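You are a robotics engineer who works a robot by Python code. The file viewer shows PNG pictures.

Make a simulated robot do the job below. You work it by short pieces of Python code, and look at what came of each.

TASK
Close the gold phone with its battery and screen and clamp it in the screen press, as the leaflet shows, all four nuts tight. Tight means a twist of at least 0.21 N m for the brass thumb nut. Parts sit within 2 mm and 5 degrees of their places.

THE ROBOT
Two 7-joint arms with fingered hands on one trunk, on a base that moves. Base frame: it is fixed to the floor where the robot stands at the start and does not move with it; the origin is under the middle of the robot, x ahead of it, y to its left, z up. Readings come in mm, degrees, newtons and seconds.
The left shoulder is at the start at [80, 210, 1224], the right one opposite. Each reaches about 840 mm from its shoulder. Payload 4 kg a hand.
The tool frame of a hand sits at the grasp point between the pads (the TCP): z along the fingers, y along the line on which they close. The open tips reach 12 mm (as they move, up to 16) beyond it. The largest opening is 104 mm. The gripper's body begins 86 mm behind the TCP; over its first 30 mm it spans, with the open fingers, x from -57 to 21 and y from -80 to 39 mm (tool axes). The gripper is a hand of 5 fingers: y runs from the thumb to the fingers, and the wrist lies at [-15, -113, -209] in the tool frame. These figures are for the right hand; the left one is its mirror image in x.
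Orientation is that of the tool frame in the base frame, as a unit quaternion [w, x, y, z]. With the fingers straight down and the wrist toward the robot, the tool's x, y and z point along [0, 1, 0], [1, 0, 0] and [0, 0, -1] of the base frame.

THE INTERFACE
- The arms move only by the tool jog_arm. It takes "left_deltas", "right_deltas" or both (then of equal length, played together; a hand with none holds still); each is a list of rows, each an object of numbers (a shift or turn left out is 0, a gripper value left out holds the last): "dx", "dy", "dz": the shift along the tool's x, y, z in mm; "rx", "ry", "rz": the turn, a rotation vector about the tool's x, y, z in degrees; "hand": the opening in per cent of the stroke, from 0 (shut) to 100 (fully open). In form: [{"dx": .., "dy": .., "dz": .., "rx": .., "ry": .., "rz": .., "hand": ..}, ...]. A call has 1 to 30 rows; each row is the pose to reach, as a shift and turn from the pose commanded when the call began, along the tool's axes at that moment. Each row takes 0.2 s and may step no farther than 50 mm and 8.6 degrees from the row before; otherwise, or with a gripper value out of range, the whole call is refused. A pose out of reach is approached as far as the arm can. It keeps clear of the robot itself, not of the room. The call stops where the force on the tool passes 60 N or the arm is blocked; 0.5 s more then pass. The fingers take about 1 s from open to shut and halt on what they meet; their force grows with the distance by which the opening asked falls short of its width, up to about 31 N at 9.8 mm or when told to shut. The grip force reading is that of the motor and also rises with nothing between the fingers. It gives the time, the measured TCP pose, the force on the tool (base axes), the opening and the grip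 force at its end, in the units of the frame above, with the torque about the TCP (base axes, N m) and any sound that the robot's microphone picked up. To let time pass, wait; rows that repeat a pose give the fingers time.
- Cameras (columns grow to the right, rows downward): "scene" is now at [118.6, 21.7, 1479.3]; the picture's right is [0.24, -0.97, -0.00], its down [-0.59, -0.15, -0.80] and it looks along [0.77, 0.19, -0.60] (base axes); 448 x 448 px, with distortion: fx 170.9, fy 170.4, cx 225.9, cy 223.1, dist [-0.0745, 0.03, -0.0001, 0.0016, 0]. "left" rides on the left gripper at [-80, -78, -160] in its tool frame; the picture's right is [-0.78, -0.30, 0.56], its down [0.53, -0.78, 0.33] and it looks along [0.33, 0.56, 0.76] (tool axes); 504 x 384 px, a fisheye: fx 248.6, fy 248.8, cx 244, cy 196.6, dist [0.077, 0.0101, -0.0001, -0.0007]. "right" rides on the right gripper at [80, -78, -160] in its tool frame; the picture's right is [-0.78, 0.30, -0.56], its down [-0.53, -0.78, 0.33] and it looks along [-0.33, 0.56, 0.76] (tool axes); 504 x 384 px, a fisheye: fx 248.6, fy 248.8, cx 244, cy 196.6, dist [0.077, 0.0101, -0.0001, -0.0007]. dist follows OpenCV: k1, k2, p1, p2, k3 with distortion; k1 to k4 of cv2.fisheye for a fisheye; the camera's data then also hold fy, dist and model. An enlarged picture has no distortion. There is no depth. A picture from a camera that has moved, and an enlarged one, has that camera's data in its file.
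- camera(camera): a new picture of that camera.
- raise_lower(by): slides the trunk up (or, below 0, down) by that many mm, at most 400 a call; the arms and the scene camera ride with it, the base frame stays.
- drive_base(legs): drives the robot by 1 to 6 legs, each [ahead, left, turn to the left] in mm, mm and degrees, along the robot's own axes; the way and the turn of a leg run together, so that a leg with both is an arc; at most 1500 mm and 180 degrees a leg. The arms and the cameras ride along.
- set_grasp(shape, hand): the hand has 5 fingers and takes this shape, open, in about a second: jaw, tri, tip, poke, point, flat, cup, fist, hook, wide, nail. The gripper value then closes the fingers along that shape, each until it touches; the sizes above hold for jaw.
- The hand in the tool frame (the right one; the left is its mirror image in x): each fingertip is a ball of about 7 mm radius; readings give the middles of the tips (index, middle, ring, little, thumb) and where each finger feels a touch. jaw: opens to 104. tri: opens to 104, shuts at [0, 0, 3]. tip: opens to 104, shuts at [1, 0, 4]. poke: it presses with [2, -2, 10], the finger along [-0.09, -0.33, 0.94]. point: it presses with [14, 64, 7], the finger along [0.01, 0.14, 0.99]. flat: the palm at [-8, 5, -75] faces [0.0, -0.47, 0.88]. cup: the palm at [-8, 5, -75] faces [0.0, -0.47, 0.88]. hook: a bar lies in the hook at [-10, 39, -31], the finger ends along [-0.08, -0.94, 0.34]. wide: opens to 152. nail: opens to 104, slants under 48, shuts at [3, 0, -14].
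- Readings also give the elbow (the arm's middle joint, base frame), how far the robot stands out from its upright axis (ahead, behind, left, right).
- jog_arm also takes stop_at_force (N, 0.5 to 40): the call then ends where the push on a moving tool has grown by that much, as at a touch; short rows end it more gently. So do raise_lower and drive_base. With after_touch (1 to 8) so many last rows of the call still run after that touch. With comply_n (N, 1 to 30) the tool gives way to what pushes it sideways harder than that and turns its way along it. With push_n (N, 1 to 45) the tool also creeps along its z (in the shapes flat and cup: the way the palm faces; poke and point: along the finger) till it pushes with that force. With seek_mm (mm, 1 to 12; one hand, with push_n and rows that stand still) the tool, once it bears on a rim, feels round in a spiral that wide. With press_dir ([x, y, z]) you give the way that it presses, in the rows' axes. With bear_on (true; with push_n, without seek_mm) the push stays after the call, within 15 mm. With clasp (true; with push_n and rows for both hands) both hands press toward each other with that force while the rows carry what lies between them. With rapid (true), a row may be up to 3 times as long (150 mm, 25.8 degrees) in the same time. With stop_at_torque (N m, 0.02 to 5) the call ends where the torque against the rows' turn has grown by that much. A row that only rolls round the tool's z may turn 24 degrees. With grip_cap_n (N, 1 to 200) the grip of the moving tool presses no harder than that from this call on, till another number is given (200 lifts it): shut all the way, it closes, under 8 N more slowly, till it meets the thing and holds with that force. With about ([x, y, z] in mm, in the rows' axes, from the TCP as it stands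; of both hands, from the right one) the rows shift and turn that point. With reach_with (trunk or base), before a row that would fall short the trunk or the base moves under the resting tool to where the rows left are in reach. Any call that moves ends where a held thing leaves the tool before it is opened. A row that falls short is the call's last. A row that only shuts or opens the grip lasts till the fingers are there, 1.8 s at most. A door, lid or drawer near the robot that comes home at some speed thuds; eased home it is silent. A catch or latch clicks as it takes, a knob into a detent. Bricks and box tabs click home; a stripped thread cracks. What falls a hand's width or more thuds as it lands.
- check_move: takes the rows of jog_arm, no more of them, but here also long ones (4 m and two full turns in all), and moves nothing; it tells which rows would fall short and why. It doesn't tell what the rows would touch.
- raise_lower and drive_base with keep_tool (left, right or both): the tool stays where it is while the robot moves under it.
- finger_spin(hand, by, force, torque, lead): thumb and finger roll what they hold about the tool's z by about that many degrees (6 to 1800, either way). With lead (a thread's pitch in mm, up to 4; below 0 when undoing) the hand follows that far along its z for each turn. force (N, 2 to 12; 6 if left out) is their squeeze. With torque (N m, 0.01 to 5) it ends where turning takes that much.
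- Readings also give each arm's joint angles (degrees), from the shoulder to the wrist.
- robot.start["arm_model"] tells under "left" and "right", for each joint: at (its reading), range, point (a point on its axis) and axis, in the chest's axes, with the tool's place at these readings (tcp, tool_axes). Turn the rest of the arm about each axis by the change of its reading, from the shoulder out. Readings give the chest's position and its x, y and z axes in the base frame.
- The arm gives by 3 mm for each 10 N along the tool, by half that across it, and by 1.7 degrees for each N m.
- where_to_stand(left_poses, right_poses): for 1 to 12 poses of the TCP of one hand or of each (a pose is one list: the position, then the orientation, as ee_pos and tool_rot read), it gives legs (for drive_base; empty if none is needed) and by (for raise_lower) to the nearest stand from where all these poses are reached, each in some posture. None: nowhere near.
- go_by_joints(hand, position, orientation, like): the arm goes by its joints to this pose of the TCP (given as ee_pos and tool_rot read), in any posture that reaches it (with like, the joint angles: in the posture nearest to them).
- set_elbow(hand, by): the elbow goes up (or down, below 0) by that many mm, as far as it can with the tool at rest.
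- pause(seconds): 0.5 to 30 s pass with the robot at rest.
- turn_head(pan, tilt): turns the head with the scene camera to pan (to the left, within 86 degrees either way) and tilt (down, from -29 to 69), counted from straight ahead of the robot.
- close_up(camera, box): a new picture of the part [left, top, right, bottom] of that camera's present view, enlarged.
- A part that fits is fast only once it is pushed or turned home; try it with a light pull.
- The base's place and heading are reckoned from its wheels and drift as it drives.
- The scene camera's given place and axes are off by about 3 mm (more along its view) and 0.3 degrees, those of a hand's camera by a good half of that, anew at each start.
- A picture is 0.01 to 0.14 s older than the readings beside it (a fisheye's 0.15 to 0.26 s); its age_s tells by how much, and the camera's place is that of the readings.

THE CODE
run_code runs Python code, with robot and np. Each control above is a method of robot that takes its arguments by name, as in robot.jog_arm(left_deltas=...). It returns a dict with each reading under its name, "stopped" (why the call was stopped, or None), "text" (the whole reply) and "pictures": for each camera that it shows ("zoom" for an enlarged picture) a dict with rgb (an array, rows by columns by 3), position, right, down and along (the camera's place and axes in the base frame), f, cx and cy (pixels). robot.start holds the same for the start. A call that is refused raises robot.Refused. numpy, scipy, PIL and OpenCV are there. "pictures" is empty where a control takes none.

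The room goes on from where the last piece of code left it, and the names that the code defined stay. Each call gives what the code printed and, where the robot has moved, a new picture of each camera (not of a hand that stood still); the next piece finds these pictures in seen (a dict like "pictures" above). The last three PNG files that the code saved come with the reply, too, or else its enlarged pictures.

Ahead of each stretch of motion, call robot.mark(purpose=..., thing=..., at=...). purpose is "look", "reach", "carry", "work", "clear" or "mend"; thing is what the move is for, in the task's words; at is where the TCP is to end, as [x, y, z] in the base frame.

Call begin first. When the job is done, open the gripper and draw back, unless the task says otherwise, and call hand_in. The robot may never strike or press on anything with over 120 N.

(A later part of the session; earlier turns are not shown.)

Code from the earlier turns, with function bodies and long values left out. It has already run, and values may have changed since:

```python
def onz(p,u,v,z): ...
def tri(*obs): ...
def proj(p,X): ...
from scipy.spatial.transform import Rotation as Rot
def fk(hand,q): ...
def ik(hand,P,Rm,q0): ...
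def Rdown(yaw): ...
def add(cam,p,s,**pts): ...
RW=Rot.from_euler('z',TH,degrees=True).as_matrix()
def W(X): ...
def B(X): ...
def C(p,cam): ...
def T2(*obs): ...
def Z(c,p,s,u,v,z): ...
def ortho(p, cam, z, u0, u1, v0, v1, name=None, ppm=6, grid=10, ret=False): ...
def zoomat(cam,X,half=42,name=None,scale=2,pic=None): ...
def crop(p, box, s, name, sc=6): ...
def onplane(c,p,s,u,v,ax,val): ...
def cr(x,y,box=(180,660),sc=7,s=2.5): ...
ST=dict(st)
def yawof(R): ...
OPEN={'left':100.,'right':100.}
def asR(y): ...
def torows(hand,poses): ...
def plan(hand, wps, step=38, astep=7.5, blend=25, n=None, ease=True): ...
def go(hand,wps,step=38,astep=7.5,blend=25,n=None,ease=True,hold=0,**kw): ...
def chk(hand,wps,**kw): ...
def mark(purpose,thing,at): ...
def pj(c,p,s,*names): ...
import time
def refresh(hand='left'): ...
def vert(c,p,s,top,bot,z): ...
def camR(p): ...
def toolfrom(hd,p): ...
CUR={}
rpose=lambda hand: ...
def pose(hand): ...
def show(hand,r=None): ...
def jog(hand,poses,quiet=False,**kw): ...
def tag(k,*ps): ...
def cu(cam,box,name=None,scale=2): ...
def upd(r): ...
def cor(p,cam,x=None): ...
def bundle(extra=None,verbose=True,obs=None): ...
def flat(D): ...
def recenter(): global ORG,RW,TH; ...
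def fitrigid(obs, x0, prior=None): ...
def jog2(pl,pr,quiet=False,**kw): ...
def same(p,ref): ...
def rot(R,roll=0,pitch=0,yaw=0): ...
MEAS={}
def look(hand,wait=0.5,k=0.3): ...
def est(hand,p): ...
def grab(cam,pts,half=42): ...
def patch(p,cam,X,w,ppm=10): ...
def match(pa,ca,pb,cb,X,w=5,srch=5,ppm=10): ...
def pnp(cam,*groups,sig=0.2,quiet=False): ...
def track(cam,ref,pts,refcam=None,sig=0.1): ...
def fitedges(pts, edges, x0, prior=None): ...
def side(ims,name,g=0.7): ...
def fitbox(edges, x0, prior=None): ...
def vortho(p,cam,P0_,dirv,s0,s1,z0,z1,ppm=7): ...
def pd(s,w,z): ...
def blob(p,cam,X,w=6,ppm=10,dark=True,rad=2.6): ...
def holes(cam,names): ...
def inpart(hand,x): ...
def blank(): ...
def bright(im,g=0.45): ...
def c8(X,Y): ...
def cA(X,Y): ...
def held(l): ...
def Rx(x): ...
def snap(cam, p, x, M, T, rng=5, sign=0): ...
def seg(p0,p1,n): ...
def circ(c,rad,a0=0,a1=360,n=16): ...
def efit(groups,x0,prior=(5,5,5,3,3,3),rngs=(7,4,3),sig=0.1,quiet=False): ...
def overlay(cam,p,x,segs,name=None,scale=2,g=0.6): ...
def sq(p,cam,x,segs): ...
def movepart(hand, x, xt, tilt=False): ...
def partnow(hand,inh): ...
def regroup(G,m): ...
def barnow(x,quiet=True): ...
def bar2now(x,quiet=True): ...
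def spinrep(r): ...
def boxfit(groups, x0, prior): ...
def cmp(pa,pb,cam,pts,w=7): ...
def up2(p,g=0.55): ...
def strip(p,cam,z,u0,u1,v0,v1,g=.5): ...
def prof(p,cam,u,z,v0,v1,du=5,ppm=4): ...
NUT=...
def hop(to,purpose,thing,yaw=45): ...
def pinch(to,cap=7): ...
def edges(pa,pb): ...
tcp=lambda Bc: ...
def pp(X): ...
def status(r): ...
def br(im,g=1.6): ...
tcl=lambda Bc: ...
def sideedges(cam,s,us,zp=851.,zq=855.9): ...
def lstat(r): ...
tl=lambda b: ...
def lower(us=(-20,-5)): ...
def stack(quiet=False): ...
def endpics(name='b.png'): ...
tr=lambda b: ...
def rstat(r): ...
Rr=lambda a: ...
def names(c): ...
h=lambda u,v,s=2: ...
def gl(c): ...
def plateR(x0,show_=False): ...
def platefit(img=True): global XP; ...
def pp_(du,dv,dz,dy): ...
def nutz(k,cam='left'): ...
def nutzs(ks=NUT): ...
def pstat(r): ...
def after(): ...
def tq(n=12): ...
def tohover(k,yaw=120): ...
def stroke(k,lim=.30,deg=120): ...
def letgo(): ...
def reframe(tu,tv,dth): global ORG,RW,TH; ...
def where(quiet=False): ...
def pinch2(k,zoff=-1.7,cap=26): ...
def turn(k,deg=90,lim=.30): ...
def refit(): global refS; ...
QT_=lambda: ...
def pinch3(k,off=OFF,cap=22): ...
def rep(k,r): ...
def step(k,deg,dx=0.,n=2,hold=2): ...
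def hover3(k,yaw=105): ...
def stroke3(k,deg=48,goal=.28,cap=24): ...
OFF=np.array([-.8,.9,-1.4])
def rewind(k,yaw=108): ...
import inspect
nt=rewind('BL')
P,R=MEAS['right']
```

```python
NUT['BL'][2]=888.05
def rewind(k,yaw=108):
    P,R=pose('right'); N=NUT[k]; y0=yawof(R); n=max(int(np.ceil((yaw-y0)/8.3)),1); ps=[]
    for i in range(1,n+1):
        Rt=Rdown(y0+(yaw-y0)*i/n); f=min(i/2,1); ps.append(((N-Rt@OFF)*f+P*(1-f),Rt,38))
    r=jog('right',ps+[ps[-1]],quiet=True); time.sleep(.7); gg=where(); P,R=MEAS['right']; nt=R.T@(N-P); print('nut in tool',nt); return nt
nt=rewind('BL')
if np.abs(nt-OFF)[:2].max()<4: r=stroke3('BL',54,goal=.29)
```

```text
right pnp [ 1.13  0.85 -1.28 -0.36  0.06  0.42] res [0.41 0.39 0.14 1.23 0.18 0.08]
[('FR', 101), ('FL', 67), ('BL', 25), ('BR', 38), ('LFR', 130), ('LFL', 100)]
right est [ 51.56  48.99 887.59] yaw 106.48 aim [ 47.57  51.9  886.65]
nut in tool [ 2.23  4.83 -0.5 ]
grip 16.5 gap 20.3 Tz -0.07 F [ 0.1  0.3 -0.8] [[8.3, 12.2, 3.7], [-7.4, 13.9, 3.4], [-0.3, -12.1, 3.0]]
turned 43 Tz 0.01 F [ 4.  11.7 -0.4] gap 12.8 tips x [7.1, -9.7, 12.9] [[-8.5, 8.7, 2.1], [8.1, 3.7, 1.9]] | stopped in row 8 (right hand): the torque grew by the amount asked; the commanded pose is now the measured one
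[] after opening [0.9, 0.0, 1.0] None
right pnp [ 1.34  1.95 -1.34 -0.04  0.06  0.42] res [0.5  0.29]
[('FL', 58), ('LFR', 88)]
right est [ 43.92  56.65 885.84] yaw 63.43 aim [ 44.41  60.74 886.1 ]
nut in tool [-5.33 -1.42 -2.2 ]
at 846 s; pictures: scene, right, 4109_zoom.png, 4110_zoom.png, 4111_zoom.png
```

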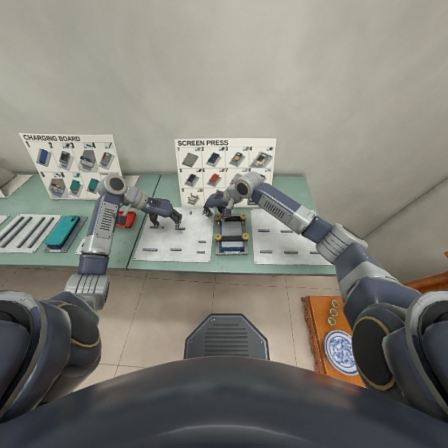

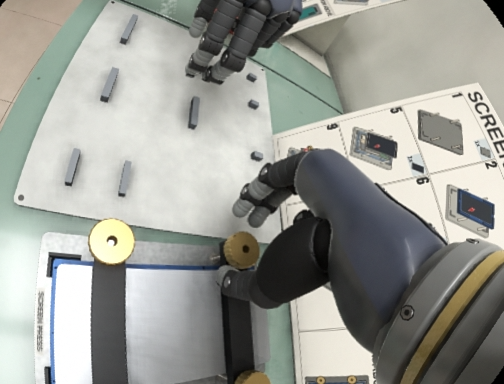

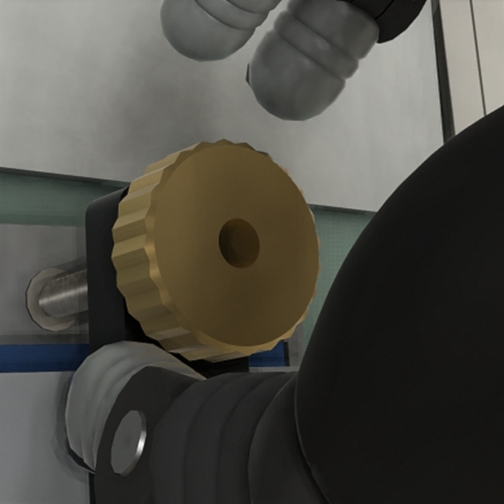

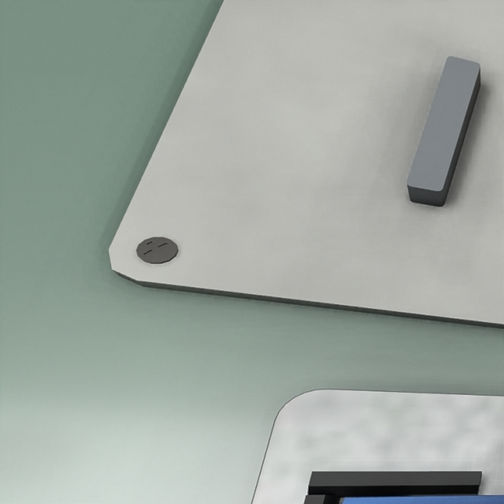

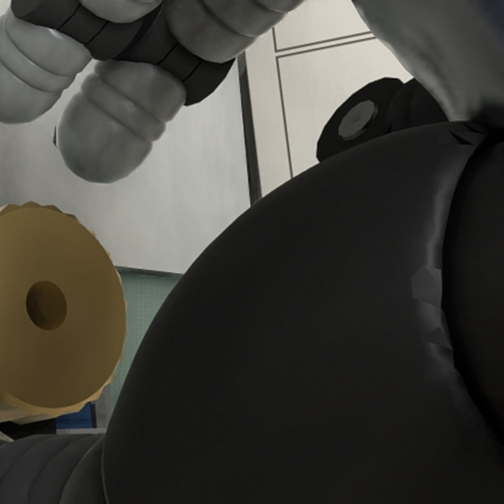

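```python
refit(); nutzs(); gg=where(); P,R=MEAS['right']; print('nut in tool',R.T@(NUT['BL']-P))
print({k:v for k,v in r.items() if k.startswith('right') })
print([ (j['range']) for j in robot.start['arm_model']['right']['joints']] if 'joints' in robot.start['arm_model']['right'] else robot.start['arm_model']['right'])
```

```text
[('LFR', 1.0), ('LFL', 1.0), ('RFL', 1.0), ('RBL', 1.0), ('k', 1.0)]
left pnp [-0.35 -0.65  0.48 -0.07  0.08 -0.02] res [0.03 0.02 0.01 0.06 0.18]
left est [  3.66 251.82 893.24] yaw -82.82 aim [  4.49 252.34 893.4 ]
press moved [-0.28 -0.23] -0.0855863655916324 [-0.35 -0.12 -0.29 -0.03 -0.27 -0.11 -0.19  0.01  1.1   0.25]
FR [-47.68 -53.   887.84] 48 | FL [-47.98  53.   888.11] 45 | BL [ 48.13  53.   888.02] 40 | BR [ 46.49 -53.1  890.04] 8 | 
right pnp [ 1.12  1.98 -1.23 -0.05  0.07  0.42] res [0.47 0.28]
[('FL', 69), ('LFR', 88)]
right est [ 44.04  56.94 885.65] yaw 63.50 aim [ 44.6   61.03 886.1 ]
nut in tool [-5.35 -1.75 -2.39]
{'right_ee_pos': [821.4, 262.1, 885.1], 'right_tool_rot': [0.001, -0.013, 1.0, 0.002], 'right_force': [-4.2, 11.6, 0.4], 'right_wrist_torque': [0.0, 0.0, 0.01], 'right_finger_gap': 12.8, 'right_grasp_force': 23.9, 'right_shape': 'tri', 'right_fingertips': [[7.1, 9.4, 2.9], [-9.7, 13.0, 1.8], [-25.2, -4.0, -66.3], [-36.9, -6.0, -71.0], [12.9, 4.4, -5.3]], 'right_touch': [None, [-8.5, 8.7, 2.1], None, None, [8.1, 3.7, 1.9]], 'right_joint angles': [18.4, 56.6, -71.5, 73.9, 64.9, -60.1, -20.4], 'right_elbow': [768.6, -145.2, 1052.4], "right joints allow a turn about the tool's z of": [170.0, -80.0]}
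{'at': [8.81, 45.83, -10.08, 107.66, 7.56, -115.46, 6.25], 'range': [[-107.0, 107.0], [-66.0, 124.0], [-147.0, 147.0], [2.0, 147.0], [-164.0, 164.0], [-115.0, 115.0], [-172.0, 172.0]], 'point': [[76.2, -210.4, 70.3], [76.4, -210.3, 0.3], [140.4, -220.2, -62.3], [275.6, -244.6, -222.3], [301.4, -233.5, -128.3], [394.0, -213.6, 52.3], [436.4, -213.5, -3.4]], 'axis': [[0.0029, 0.0003, -1.0], [-0.1531, -0.9882, -0.0007], [0.7109, -0.1097, -0.6947], [-0.0306, -0.9917, 0.1252], [0.4538, 0.0978, 0.8857], [0.0868, -0.9941, 0.0653], [0.6056, 0.0006, -0.7958]], 'slides': [False, False, False, False, False, False, False], 'tcp': [508.4, -198.4, -156.3], 'tool_axes': [[-0.0001, 1.0, 0.0007], [1.0, 0.0001, 0.0047], [0.0047, 0.0007, -1.0]]}
at 846 s; pictures: 4146_zoom.png, 4147_zoom.png, 4148_zoom.png
```

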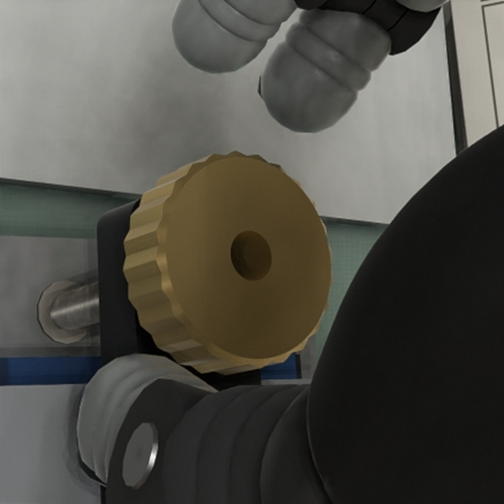

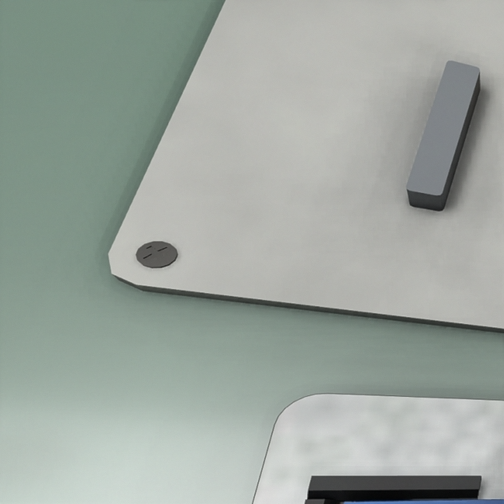

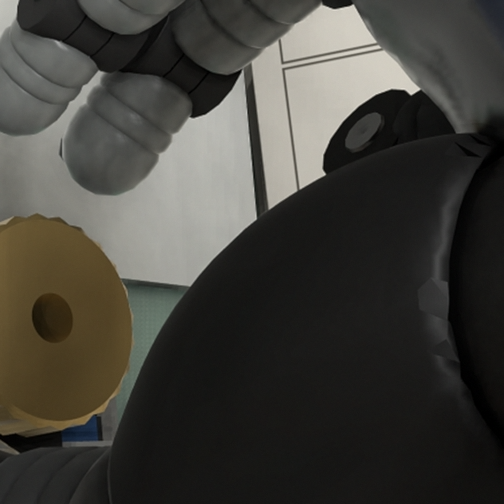

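```python
c=robot.camera(camera='right'); print({k:v for k,v in c.items() if k not in('pictures','text')}); print(c['text'][:900])
P,R=pose('right'); N=NUT['BL']
for yw in (100,108,115):
    y0=yawof(R); n=int(np.ceil((yw-y0)/8.3)); ps=[((N-Rdown(y0+(yw-y0)*i/n)@OFF),Rdown(y0+(yw-y0)*i/n),38) for i in range(1,n+1)]
    print(yw,robot.check_move(right_deltas=torows('right',ps))['text'][:500])
```

```text
{'stopped': None, 'taken': ''}
taken
100 every row is in reach
right fingertips at the last pose, as now bent (base frame): [[807.0, 272.0, 882.0], [820.0, 282.0, 882.0], [853.0, 265.0, 943.0], [862.0, 270.0, 949.0], [846.0, 233.0, 883.0]]
108 every row is in reach
right fingertips at the last pose, as now bent (base frame): [[805.0, 268.0, 882.0], [817.0, 280.0, 882.0], [852.0, 268.0, 943.0], [860.0, 275.0, 949.0], [850.0, 236.0, 883.0]]
115 every row is in reach
right fingertips at the last pose, as now bent (base frame): [[803.0, 265.0, 882.0], [814.0, 279.0, 882.0], [850.0, 270.0, 943.0], [858.0, 279.0, 949.0], [852.0, 238.0, 883.0]]
at 846 s; pictures: scene
```

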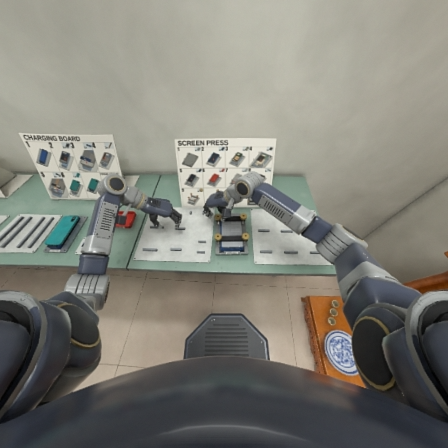

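```python
import re, json
print('W of rewind end',W([830.1,255.4,885]))
def cmdpose(hand='right'):
    # commanded pose from check_move fingertips, averaged over small sub-mm offsets
    tips=np.array(ST[hand+'_fingertips'],float); out=[]
    rng=np.random.default_rng(0); R=rpose(hand)[1]
    for i in range(12):
        d=rng.uniform(-1.5,1.5,3)
        t=robot.check_move(**{hand+'_deltas':[dict(dx=d[0],dy=d[1],dz=d[2])]})['text']
        T=np.array(json.loads(t[t.index('[['):t.index(']]')+2])); out.append(np.array([W(x) for x in T])-R@d)
    T=np.mean(out,0); a=tips-tips.mean(0); b=T-T.mean(0)
    Rc=Rot.align_vectors(b,a)[0].as_matrix(); return T.mean(0)-Rc@tips.mean(0),Rc
Pc,Rc=cmdpose(); print('cmd',Pc,yawof(Rc),'read',rpose('right')[0],yawof(rpose('right')[1]))
p=robot.camera(camera='right')['pictures']['right']; print('cam-derived',toolfrom('right',p)[0],yawof(toolfrom('right',p)[1]))
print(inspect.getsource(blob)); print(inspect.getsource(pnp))
```

```text
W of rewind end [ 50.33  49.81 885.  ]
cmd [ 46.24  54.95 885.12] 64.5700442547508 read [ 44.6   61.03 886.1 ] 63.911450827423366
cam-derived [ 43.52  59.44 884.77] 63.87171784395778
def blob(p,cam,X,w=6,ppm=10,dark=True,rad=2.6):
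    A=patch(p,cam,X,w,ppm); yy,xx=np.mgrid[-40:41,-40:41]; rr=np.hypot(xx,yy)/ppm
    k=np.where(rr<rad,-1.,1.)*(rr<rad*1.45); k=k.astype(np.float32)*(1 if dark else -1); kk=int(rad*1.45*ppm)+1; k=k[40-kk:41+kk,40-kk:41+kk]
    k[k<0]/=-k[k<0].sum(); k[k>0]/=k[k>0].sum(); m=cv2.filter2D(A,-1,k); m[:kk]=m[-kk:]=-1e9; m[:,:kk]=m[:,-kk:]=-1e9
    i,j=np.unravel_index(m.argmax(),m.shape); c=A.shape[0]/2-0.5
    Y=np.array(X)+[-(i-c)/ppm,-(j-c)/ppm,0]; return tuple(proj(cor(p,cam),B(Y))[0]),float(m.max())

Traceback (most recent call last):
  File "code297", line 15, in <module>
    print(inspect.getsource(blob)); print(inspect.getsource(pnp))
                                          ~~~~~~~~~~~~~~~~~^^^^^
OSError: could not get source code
at 846 s; pictures: scene
```

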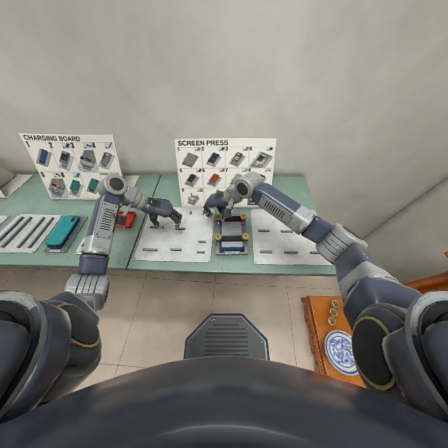

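```python
BIAS=np.array([1.1,.8,-.1])
def rewind2(k,yaw=106):
    Pc,Rc=cmdpose(); Rr=rpose('right')[1]; P=Pc-BIAS; R=Rdown(yawof(Rc)); R=rot(Rr,yaw=yawof(Rc)-yawof(Rr)); CUR['right']=(P,R)
    N=NUT[k]; y0=yawof(R); n=max(int(np.ceil((yaw-y0)/8.0)),1); ps=[]
    for i in range(1,n+1):
        Rt=Rdown(y0+(yaw-y0)*i/n); f=min(i/2,1); ps.append(((N-Rt@OFF)*f+P*(1-f),Rt,38))
    r=jog('right',ps+[ps[-1]]*2,quiet=True); time.sleep(.5); return check(k)
def check(k):
    gg=where(); P,R=MEAS['right']; nt=R.T@(NUT[k]-P); Pc,Rc=cmdpose(); Pr,Rr=rpose('right')
    print('nut in tool',nt,'| cmd',Pc,round(yawof(Rc),1),'read',Pr,round(yawof(Rr),1)); return nt
mark('mend','far-left brass thumb nut',NUT['BL']+[0,0,-1.4])
nt=rewind2('BL')
```

```text
right pnp [ 0.37  1.18 -0.67 -0.05 -0.08 -0.03] res [0.42 0.28 0.16 1.14 0.18 0.08]
[('FR', 97), ('FL', 72), ('BL', 26), ('BR', 31), ('LFR', 130), ('LFL', 94)]
right est [ 48.4   52.28 887.48] yaw 105.59 aim [ 47.53  51.91 886.65]
nut in tool [ 0.15  0.78 -0.57] | cmd [ 48.57  52.75 886.43] 106.1 read [ 49.1   52.68 886.3 ] 105.6
at 848 s; pictures: scene, right, 4186_zoom.png, 4187_zoom.png, 4188_zoom.png
```

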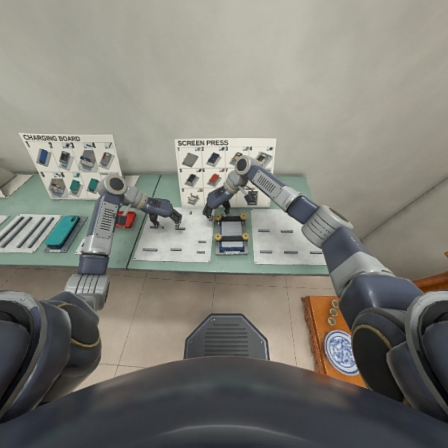

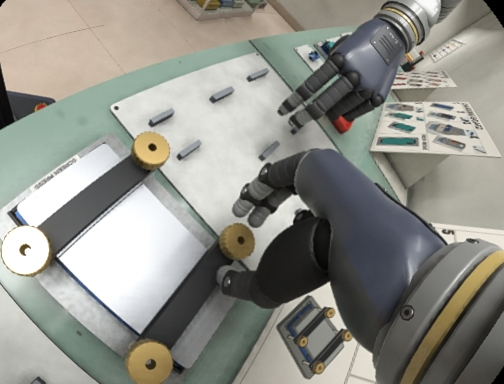

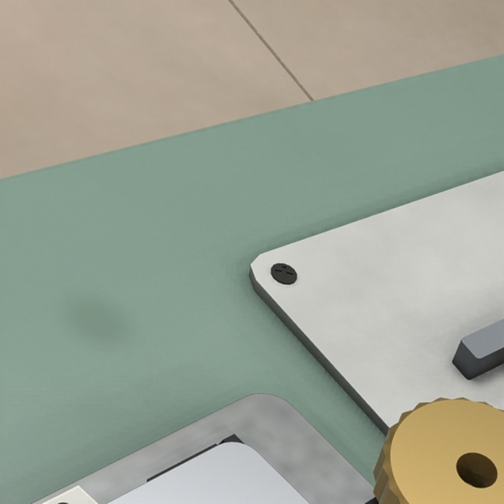

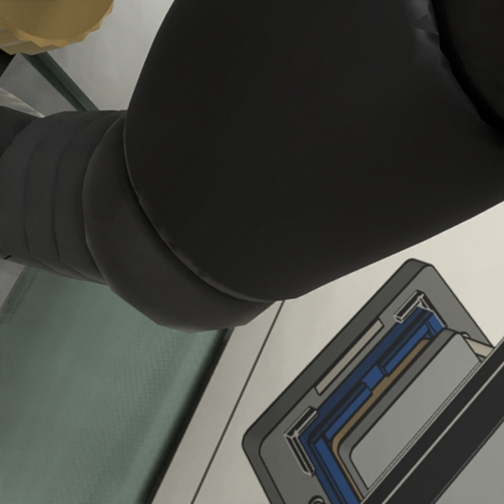

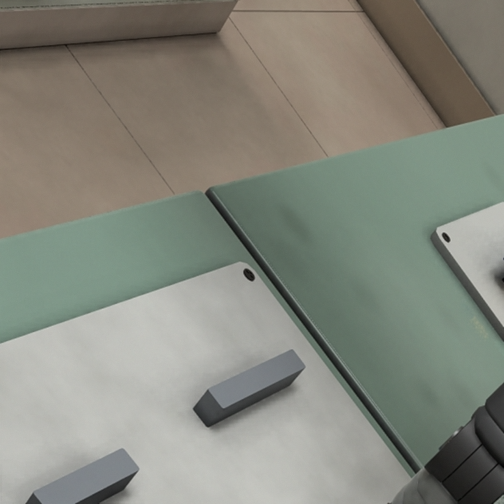

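```python
def stroke4(k,deg=48,goal=.28,cap=24):
    P,R=MEAS['right']; CUR['right']=(P,R); nt=R.T@(NUT[k]-P); d=nt-OFF; d=np.sign(d)*np.maximum(np.abs(d)-0.5,0); Pt=P+R@d
    r=jog('right',[(Pt,R,35),(Pt,R,0),(Pt,R,0)],grip_cap_n=cap,quiet=True); t0=r['right_wrist_torque'][2]; y0=yawof(rpose('right')[1])
    print('grip',r['right_grasp_force'],'gap',r['right_finger_gap'],'Tz',t0,'F',np.round(np.array(r['right_force'])@RW@R,1),[t for t in r.get('right_touch',[]) if t])
    N=np.r_[NUT[k][:2],Pt[2]]; ps=[]
    for dd in np.arange(6,deg+1,6):
        Q=rot(np.eye(3),yaw=-dd); ps.append((N+Q@(Pt+R@[-min(dd/12,1)*.8,0,0]-N),Q@R,0))
    r=jog('right',ps,stop_at_torque=goal-0.5*t0,quiet=True); Rn=rpose('right')[1]
    r2=upd(robot.jog_arm(right_deltas=[{'hand':38}])); CUR.pop('right',None); OPEN['right']=38
    print('turned %.0f'%(y0-yawof(Rn)),'Tz',r['right_wrist_torque'][2],'F',np.round(np.array(r['right_force'])@RW@Rn,1),'gap',r['right_finger_gap'],'tips x',[r['right_fingertips'][i][0] for i in (0,1,4)],[t for t in r.get('right_touch',[]) if t],'|',r['stopped'])
    print([l for l in (r['text']+r2['text']).split('\n') if 'sound' in l or 'heard' in l],'after opening',r2['right_force'],r2['right_wrist_torque'],r2.get('right_touch'))
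    return r
mark('work','far-left brass thumb nut',NUT['BL']+[0,0,-1.4])
r=stroke4('BL',48,goal=.29); refit(); nutzs()
```

```text
grip 21.8 gap 20.6 Tz 0.0 F [-0.  -0.8  0.3] [[6.3, 13.2, 4.5], [-7.4, 14.1, 3.5], [-0.2, -12.2, 2.5]]
turned 26 Tz 0.18 F [ 2.2 -0.4  0. ] gap 18.8 tips x [9.0, -7.9, -1.0] [[5.1, 10.9, 2.9], [-8.2, 16.1, 4.4], [-1.0, -11.3, 1.8]] | stopped in row 5 (right hand): the torque grew by the amount asked; the commanded pose is now the measured one
[] after opening [-0.6, 0.2, 0.9] [-0.01, 0.05, 0.02] None
[('LFR', 1.0), ('LFL', 1.0), ('RFL', 1.0), ('RBL', 0.0), ('k', 1.0)]
left pnp [-0.08 -0.55  0.37 -0.07  0.    0.01] res [0.02 0.01 0.04 0.07]
left est [  3.52 252.08 893.3 ] yaw -82.74 aim [  4.35 252.49 893.4 ]
press moved [-0.   -0.12] -0.020573864820651565 [ 0.02  0.03  0.03 -0.    0.04 -0.03  0.02  0.04 -0.11 -0.03]
FR [-47.81 -53.   888.02] 47 | FL [-48.01  53.   888.23] 54 | BL [ 47.58  53.   888.45] 46 | BR [ 48.02 -53.1  888.03] 34 |
at 855 s; pictures: scene, right, 4220_zoom.png, 4222_zoom.png, 4224_zoom.png
```

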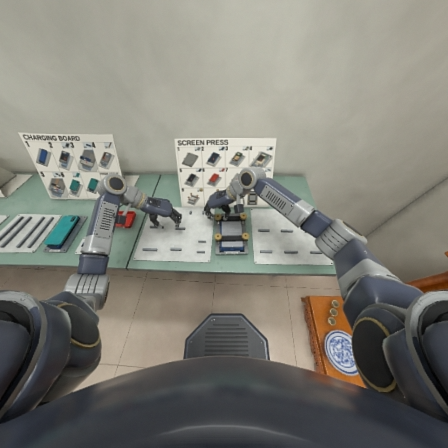

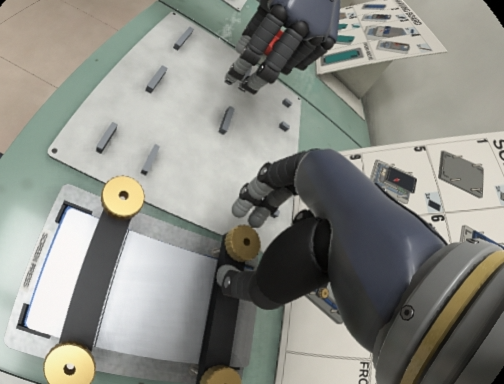

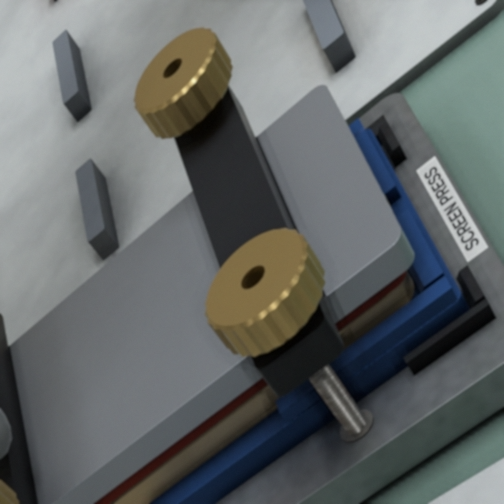

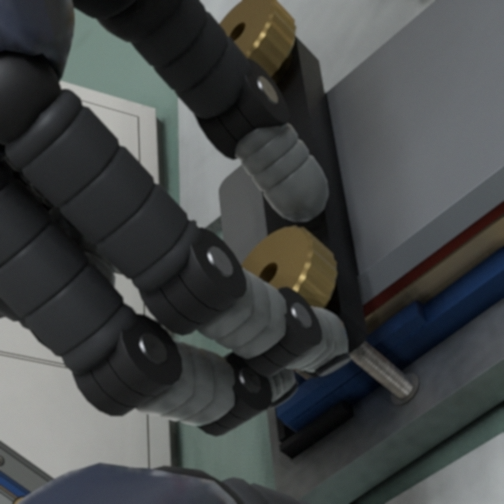

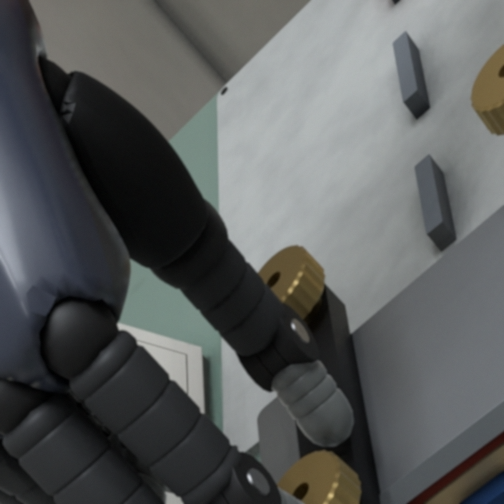

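```python
def hover4(k,yaw=106,bias=BIAS):
    Pc,Rc=cmdpose(); Rr=rpose('right')[1]; P=Pc-bias; R=rot(Rr,yaw=yawof(Rc)-yawof(Rr)); CUR['right']=(P,R)
    N=NUT[k]; Rt=Rdown(yaw); Pt=N-Rt@OFF
    r=go('right',[(np.r_[P[:2],910],R,39),(np.r_[Pt[:2],910],Rt,39),(Pt+[0,0,.5],Rt,38)],step=20,astep=8.0,blend=9,hold=2)
    time.sleep(.5); return check(k)
NUT['BL'][2]=888.0
print(cmdpose()[0], rpose('right')[0])
mark('work','near-left brass thumb nut',NUT['FL']+[0,0,-1.4])
nt=hover4('FL')
```

```text
[ 43.45  52.54 885.32] [ 43.6   53.35 885.3 ]
right read [-47.45  53.29 886.2 ] yaw 106.07 [ 0.21 -0.25] gap 39.6 grip 0.1 F [-0.68 -1.11 -0.1 ] T [-0.03 -0.03  0.  ] t 857.1
   right_mean force: [0.09, -0.07, -0.08]
   right_fingertips: [[9.3, 27.1, 4.3], [-9.2, 27.1, 3.5], [-25.3, -7.3, -55.0], [-36.0, -8.5, -62.6], [-0.2, -27.8, 2.5]]
right pnp [ 0.63  0.26  0.09 -0.11 -0.04 -0.03] res [0.2  0.09 0.58 0.18 0.07 0.18]
[('FR', 27), ('FL', 30), ('BL', 49), ('LFR', 116), ('LBR', 99), ('LFL', 80)]
right est [-48.36  51.43 887.44] yaw 106.10 aim [-48.57  51.91 887.3 ]
nut in tool [-0.74  1.42 -0.77] | cmd [-47.4   53.01 886.92] 106.0 read [-47.45  53.29 886.2 ] 106.1
at 857 s; pictures: scene, right, 4256_zoom.png, 4257_zoom.png, 4258_zoom.png
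```

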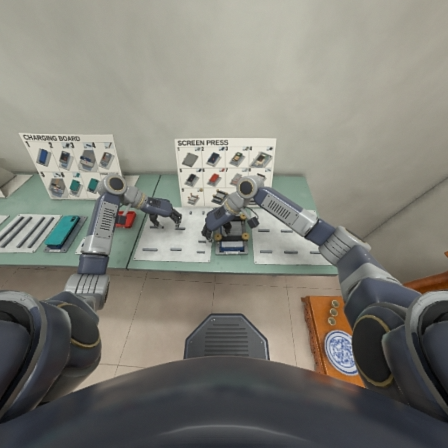

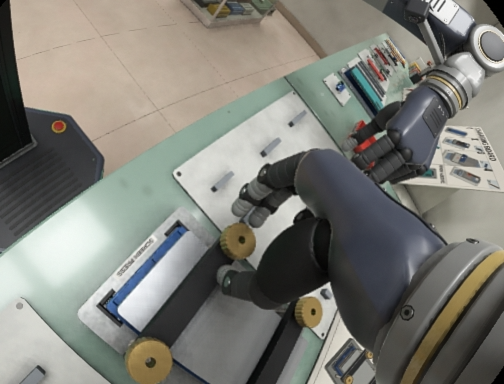

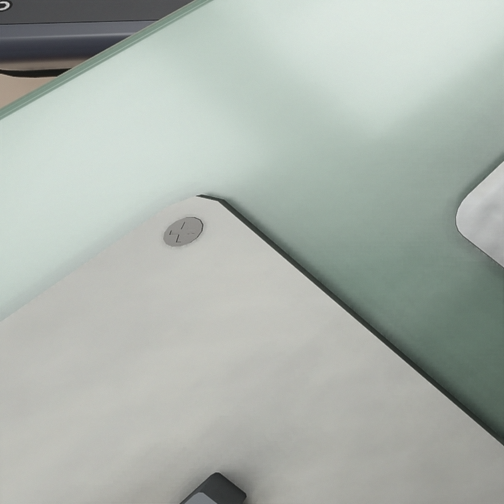

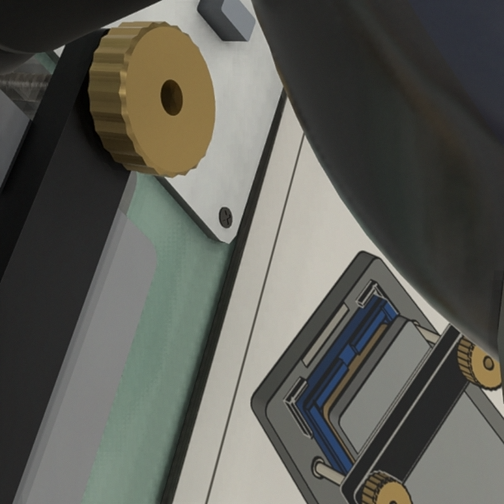

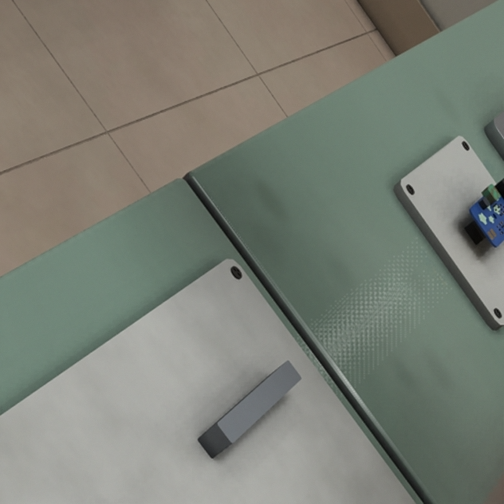

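```python
nutzs(['FR','BL','BR'])
r=stroke4('FL',54,goal=.29); refit(); nutzs()
```

```text
FR [-47.11 -53.   888.85] 16 | BL [ 48.22  53.   888.22] 46 | BR [ 49.25 -53.1  887.98] 22 | 
grip 24.4 gap 17.5 Tz -0.03 F [-0.1  2.1  0.2] [[8.3, 11.7, 3.8], [-6.8, 12.7, 3.7], [0.5, -12.9, 3.7]]
turned 33 Tz 0.31 F [ 1.8 -0.2 -0.1] gap 15.4 tips x [9.2, -9.6, -2.4] [[6.3, 11.5, 3.4], [-8.0, 13.3, 4.8], [-2.4, -13.5, 2.6]] | stopped in row 7 (right hand): the torque grew by the amount asked; the commanded pose is now the measured one
[] after opening [0.0, -0.2, -0.1] [0.03, 0.0, 0.01] None
[('LFR', 1.0), ('LFL', 1.0), ('RFL', 1.0), ('RBL', 1.0), ('k', 0.99)]
left pnp [-0.71 -0.49  0.71 -0.05  0.09 -0.01] res [0.02 0.02 0.01 0.05 0.06]
left est [  3.67 251.9  893.34] yaw -82.75 aim [  4.08 252.62 893.5 ]
press moved [-0.    0.07] 0.04647418564861598 [ 0.05  0.06  0.01 -0.01 -0.01  0.05 -0.06 -0.1 ]
FR [-46.32 -53.   887.17] 9 | FL [-47.16  53.   888.91] 16 | BL [ 48.18  53.   887.91] 55 | BR [ 48.58 -53.1  887.58] 44 |
at 863 s; pictures: scene, right, 4296_zoom.png, 4298_zoom.png, 4300_zoom.png
```

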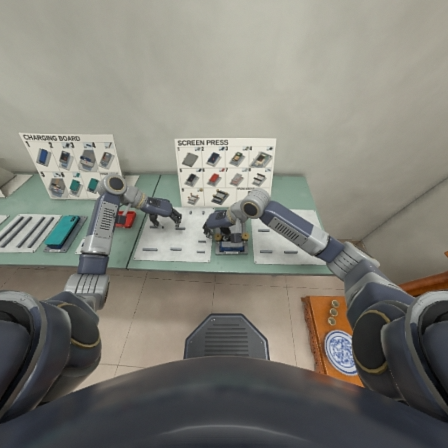

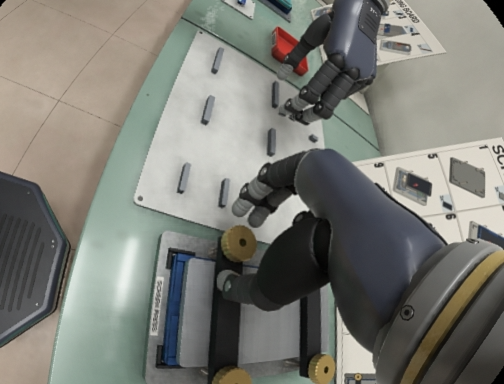

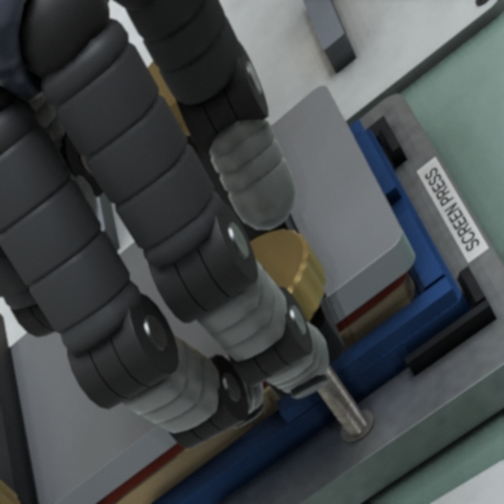

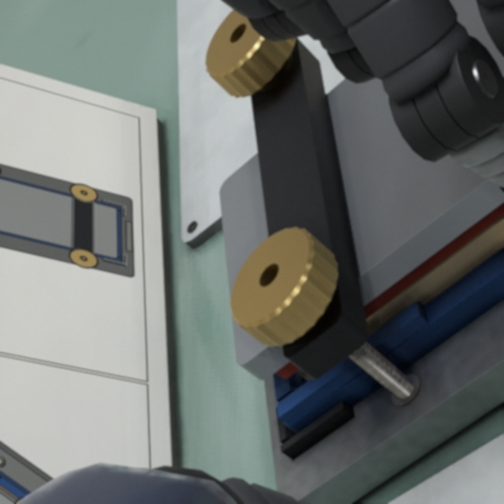

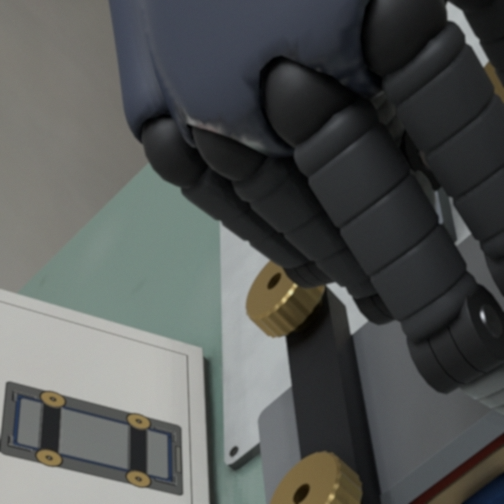

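```python
NUT['FL'][2]=888.12
mark('work','far-left brass thumb nut',NUT['BL']+[0,0,-1.4])
nt=hover4('BL')
```

```text
right read [ 48.95  55.9  888.4 ] yaw 106.79 [-0.11  0.01] gap 39.8 grip 0.0 F [ 1.07 -0.1   0.1 ] T [ 0.01 -0.    0.  ] t 865.3
   right_mean force: [0.22, 0.04, -0.05]
   right_fingertips: [[9.1, 27.1, 3.8], [-7.8, 26.9, 3.8], [-25.2, -7.0, -55.5], [-35.7, -8.2, -62.3], [-0.5, -27.9, 3.2]]
right pnp [ 0.92  1.87 -0.86  0.12 -0.16 -0.07] res [0.3  0.21 0.31 1.24 0.19 0.11]
[('FR', 101), ('FL', 68), ('BL', 28), ('BR', 35), ('LFR', 137), ('LFL', 94)]
right est [ 48.94  54.58 888.57] yaw 106.81 aim [ 47.53  51.91 887.1 ]
nut in tool [ 1.31 -1.26  0.57] | cmd [ 48.67  53.61 887.63] 106.0 read [ 48.95  55.9  888.4 ] 106.8
at 865 s; pictures: scene, right, 4320_zoom.png, 4321_zoom.png, 4322_zoom.png
```

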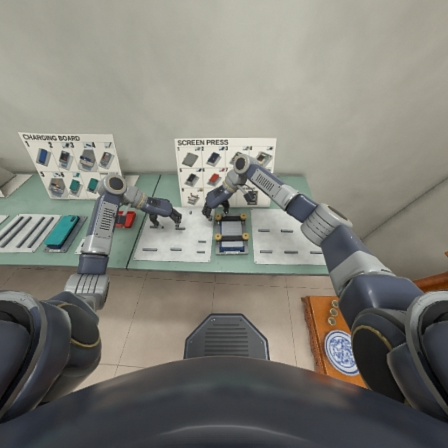

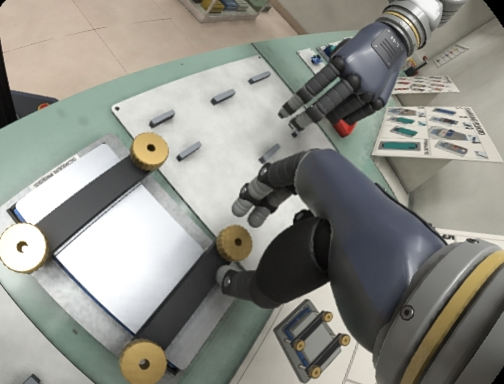

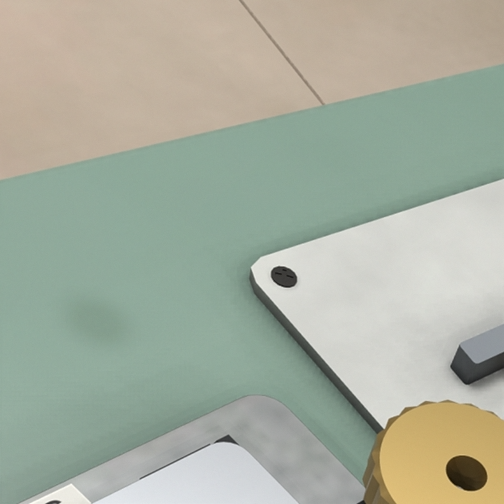

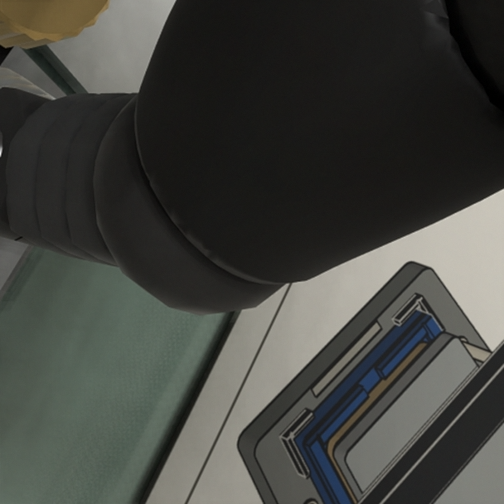

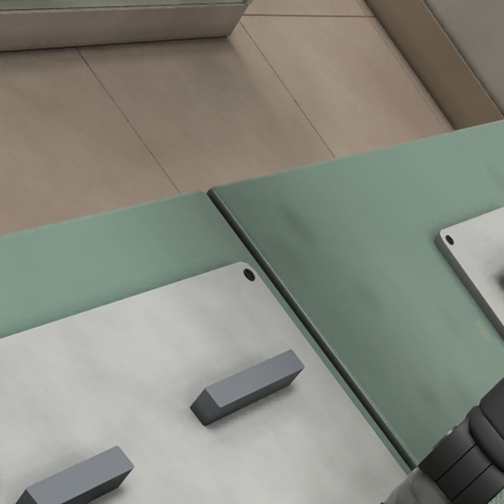

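```python
def usecmd():
    Pc,Rc=cmdpose(); Pr,Rr=rpose('right'); P,R=MEAS['right']
    MEAS['right']=(P+0.8*(Pc-Pr),rot(R,yaw=0.8*(yawof(Rc)-yawof(Rr)))); print('using',MEAS['right'][0])
usecmd()
r=stroke4('BL',48,goal=.31); refit(); nutzs()
```

```text
using [ 48.72  52.75 887.95]
grip 24.1 gap 19.8 Tz 0.07 F [-0.4 -2.3 -0.8] [[5.7, 12.0, 3.4], [-7.6, 12.0, 3.2], [0.4, -12.1, 2.1]]
turned 35 Tz 0.11 F [-11.    0.7  -0.4] gap 16.7 tips x [9.5, -10.3, -1.6] [[8.7, 14.1, 4.2], [-5.7, 6.2, 1.3], [2.0, -11.8, 2.0]] | stopped in row 7 (right hand): the torque grew by the amount asked; the commanded pose is now the measured one
[] after opening [-0.2, 1.2, -1.3] [0.03, 0.02, 0.01] None
[('LFR', 1.0), ('LFL', 1.0), ('RFL', 1.0), ('RBL', 1.0), ('k', 1.0)]
left pnp [-0.36 -0.46  0.53 -0.06  0.09 -0.04] res [0.03 0.02 0.02 0.08 0.15]
left est [  3.57 252.1  893.11] yaw -82.74 aim [  4.21 252.67 893.2 ]
press moved [-0.   -0.01] 0.04083007705272399 [ 0.01 -0.01 -0.    0.01 -0.    0.01  0.   -0.01]
FR [-47.68 -53.   887.84] 45 | FL [-47.99  53.   888.09] 52 | BL [ 48.13  53.   887.97] 44 | BR [ 48.5  -53.1  887.67] 36 |
at 872 s; pictures: scene, right, 4366_zoom.png, 4368_zoom.png, 4370_zoom.png
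```

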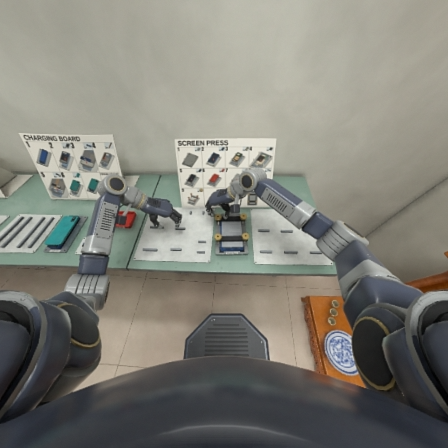

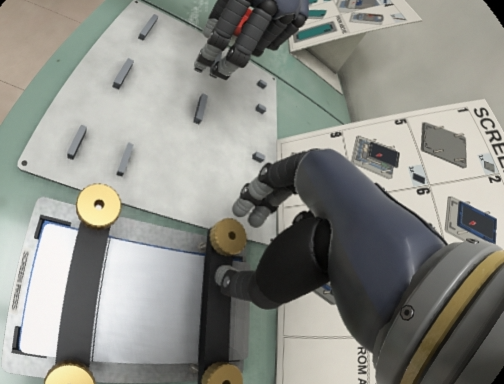

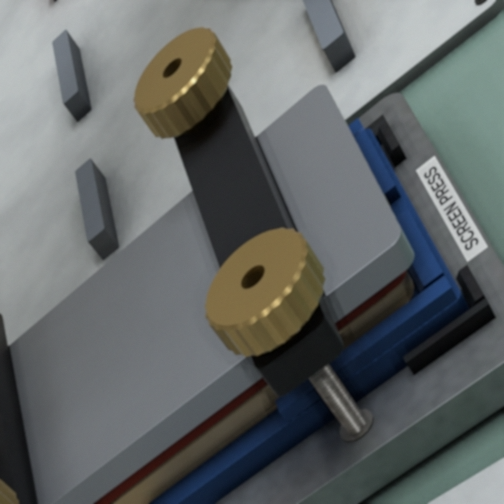

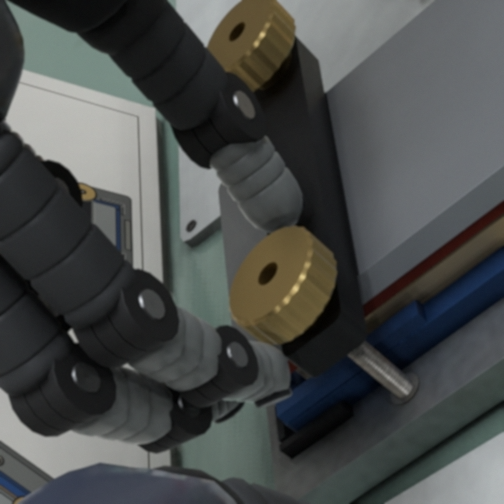

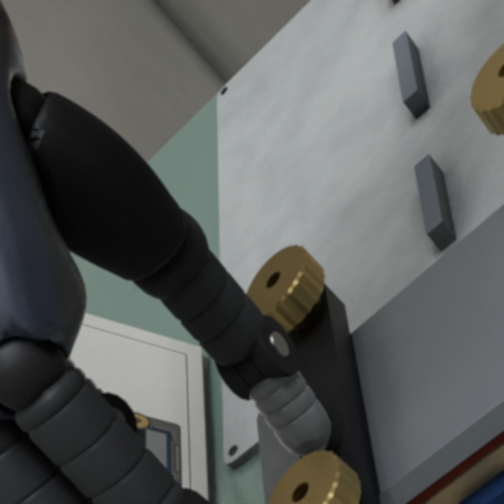

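```python
NUT['BR'][2]=887.95
mark('work','far-right brass thumb nut',NUT['BR']+[0,0,-1.4])
nt=hover4('BR')
```

```text
right read [ 49.67 -53.67 886.8 ] yaw 106.32 [-0.23  0.02] gap 40.3 grip 0.1 F [ 0.71 -0.36  0.  ] T [ 0.02  0.01 -0.02] t 875.0
   right_mean force: [0.07, -0.07, -0.07]
   right_fingertips: [[9.1, 26.7, 4.3], [-6.9, 25.9, 3.1], [-24.8, -7.2, -55.2], [-36.3, -7.8, -61.4], [-0.6, -26.9, 2.8]]
right pnp [-0.72  2.67 -1.06 -0.06  0.01 -0.01] res [0.25 0.05 0.42 0.16 0.08 0.14 0.04]
[('FR', 79), ('FL', 48), ('BR', 32), ('LFR', 129), ('RFL', 110), ('RBL', 63), ('LFL', 81)]
right est [ 48.52 -53.75 887.16] yaw 106.33 aim [ 47.53 -54.19 887.05]
nut in tool [ 0.27  0.76 -0.79] | cmd [ 49.39 -53.11 886.8 ] 105.5 read [ 49.67 -53.67 886.8 ] 106.3
at 875 s; pictures: scene, right, 4392_zoom.png, 4393_zoom.png, 4394_zoom.png
```

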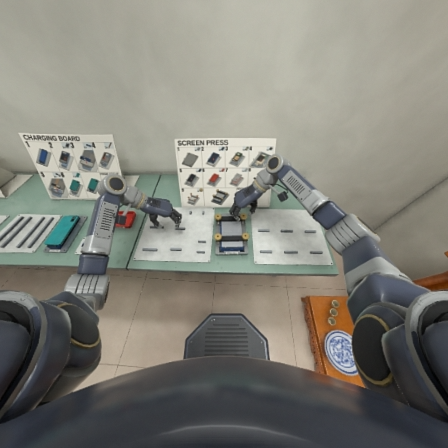

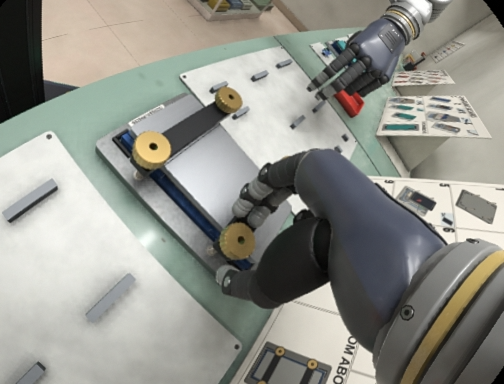

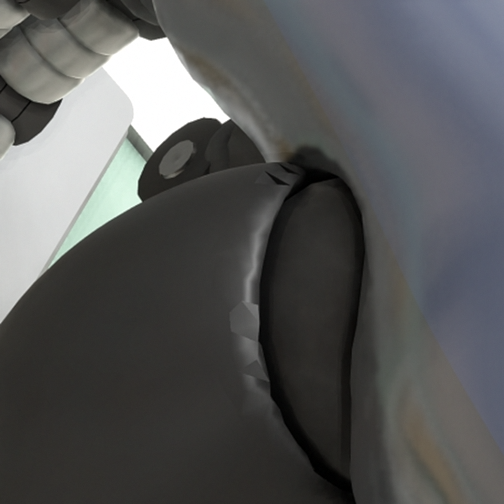

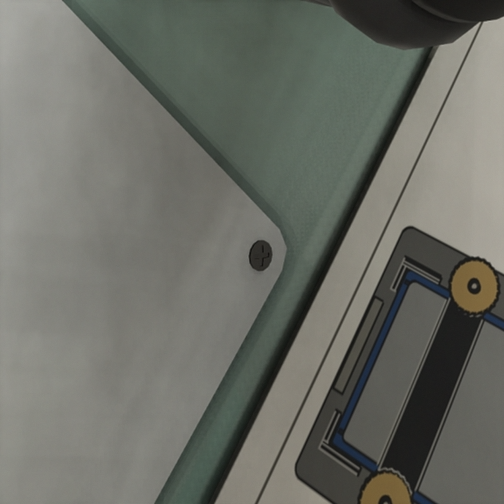

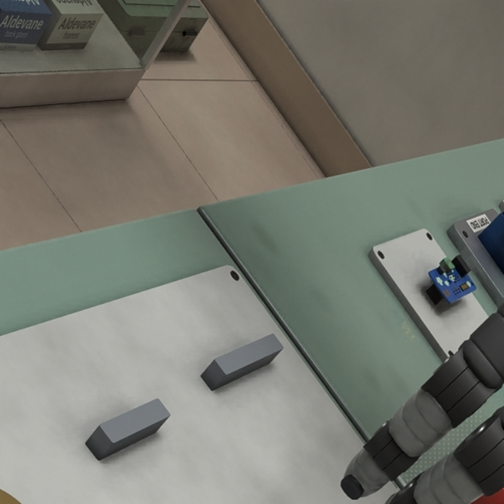

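```python
usecmd()
r=stroke4('BR',48,goal=.28); refit(); nutzs()
```

```text
using [ 48.29 -53.3  887.16]
grip 24.1 gap 19.7 Tz 0.06 F [ 0.2 -1.4  0.2] [[7.1, 14.3, 3.4], [-7.1, 12.6, 3.4], [0.4, -12.6, 1.6]]
turned 33 Tz 0.28 F [ 1.3 -1.4  0.2] gap 18.9 tips x [9.0, -9.5, -2.2] [[6.1, 13.2, 3.8], [-8.0, 13.0, 3.2], [-2.2, -11.9, 2.1]] | stopped in row 7 (right hand): the torque grew by the amount asked; the commanded pose is now the measured one
[] after opening [0.6, -0.1, 0.1] [0.0, 0.01, 0.01] None
[('LFR', 1.0), ('LFL', 1.0), ('RFL', 1.0), ('RBL', 1.0), ('k', 1.0)]
left pnp [-0.41 -0.45  0.56 -0.06  0.09 -0.04] res [0.01 0.03 0.01 0.08 0.11]
left est [  3.67 251.76 893.2 ] yaw -82.74 aim [  4.25 252.31 893.2 ]
press moved [0.01 0.02] 0.047525946416412924 [ 0.01  0.    0.01  0.01  0.01  0.01 -0.03 -0.03]
FR [-47.68 -53.   887.84] 44 | FL [-47.99  53.   888.09] 47 | BL [ 48.28  53.   887.91] 45 | BR [ 48.33 -53.1  887.66] 38 |
at 881 s; pictures: scene, right, 4438_zoom.png, 4440_zoom.png, 4442_zoom.png
```

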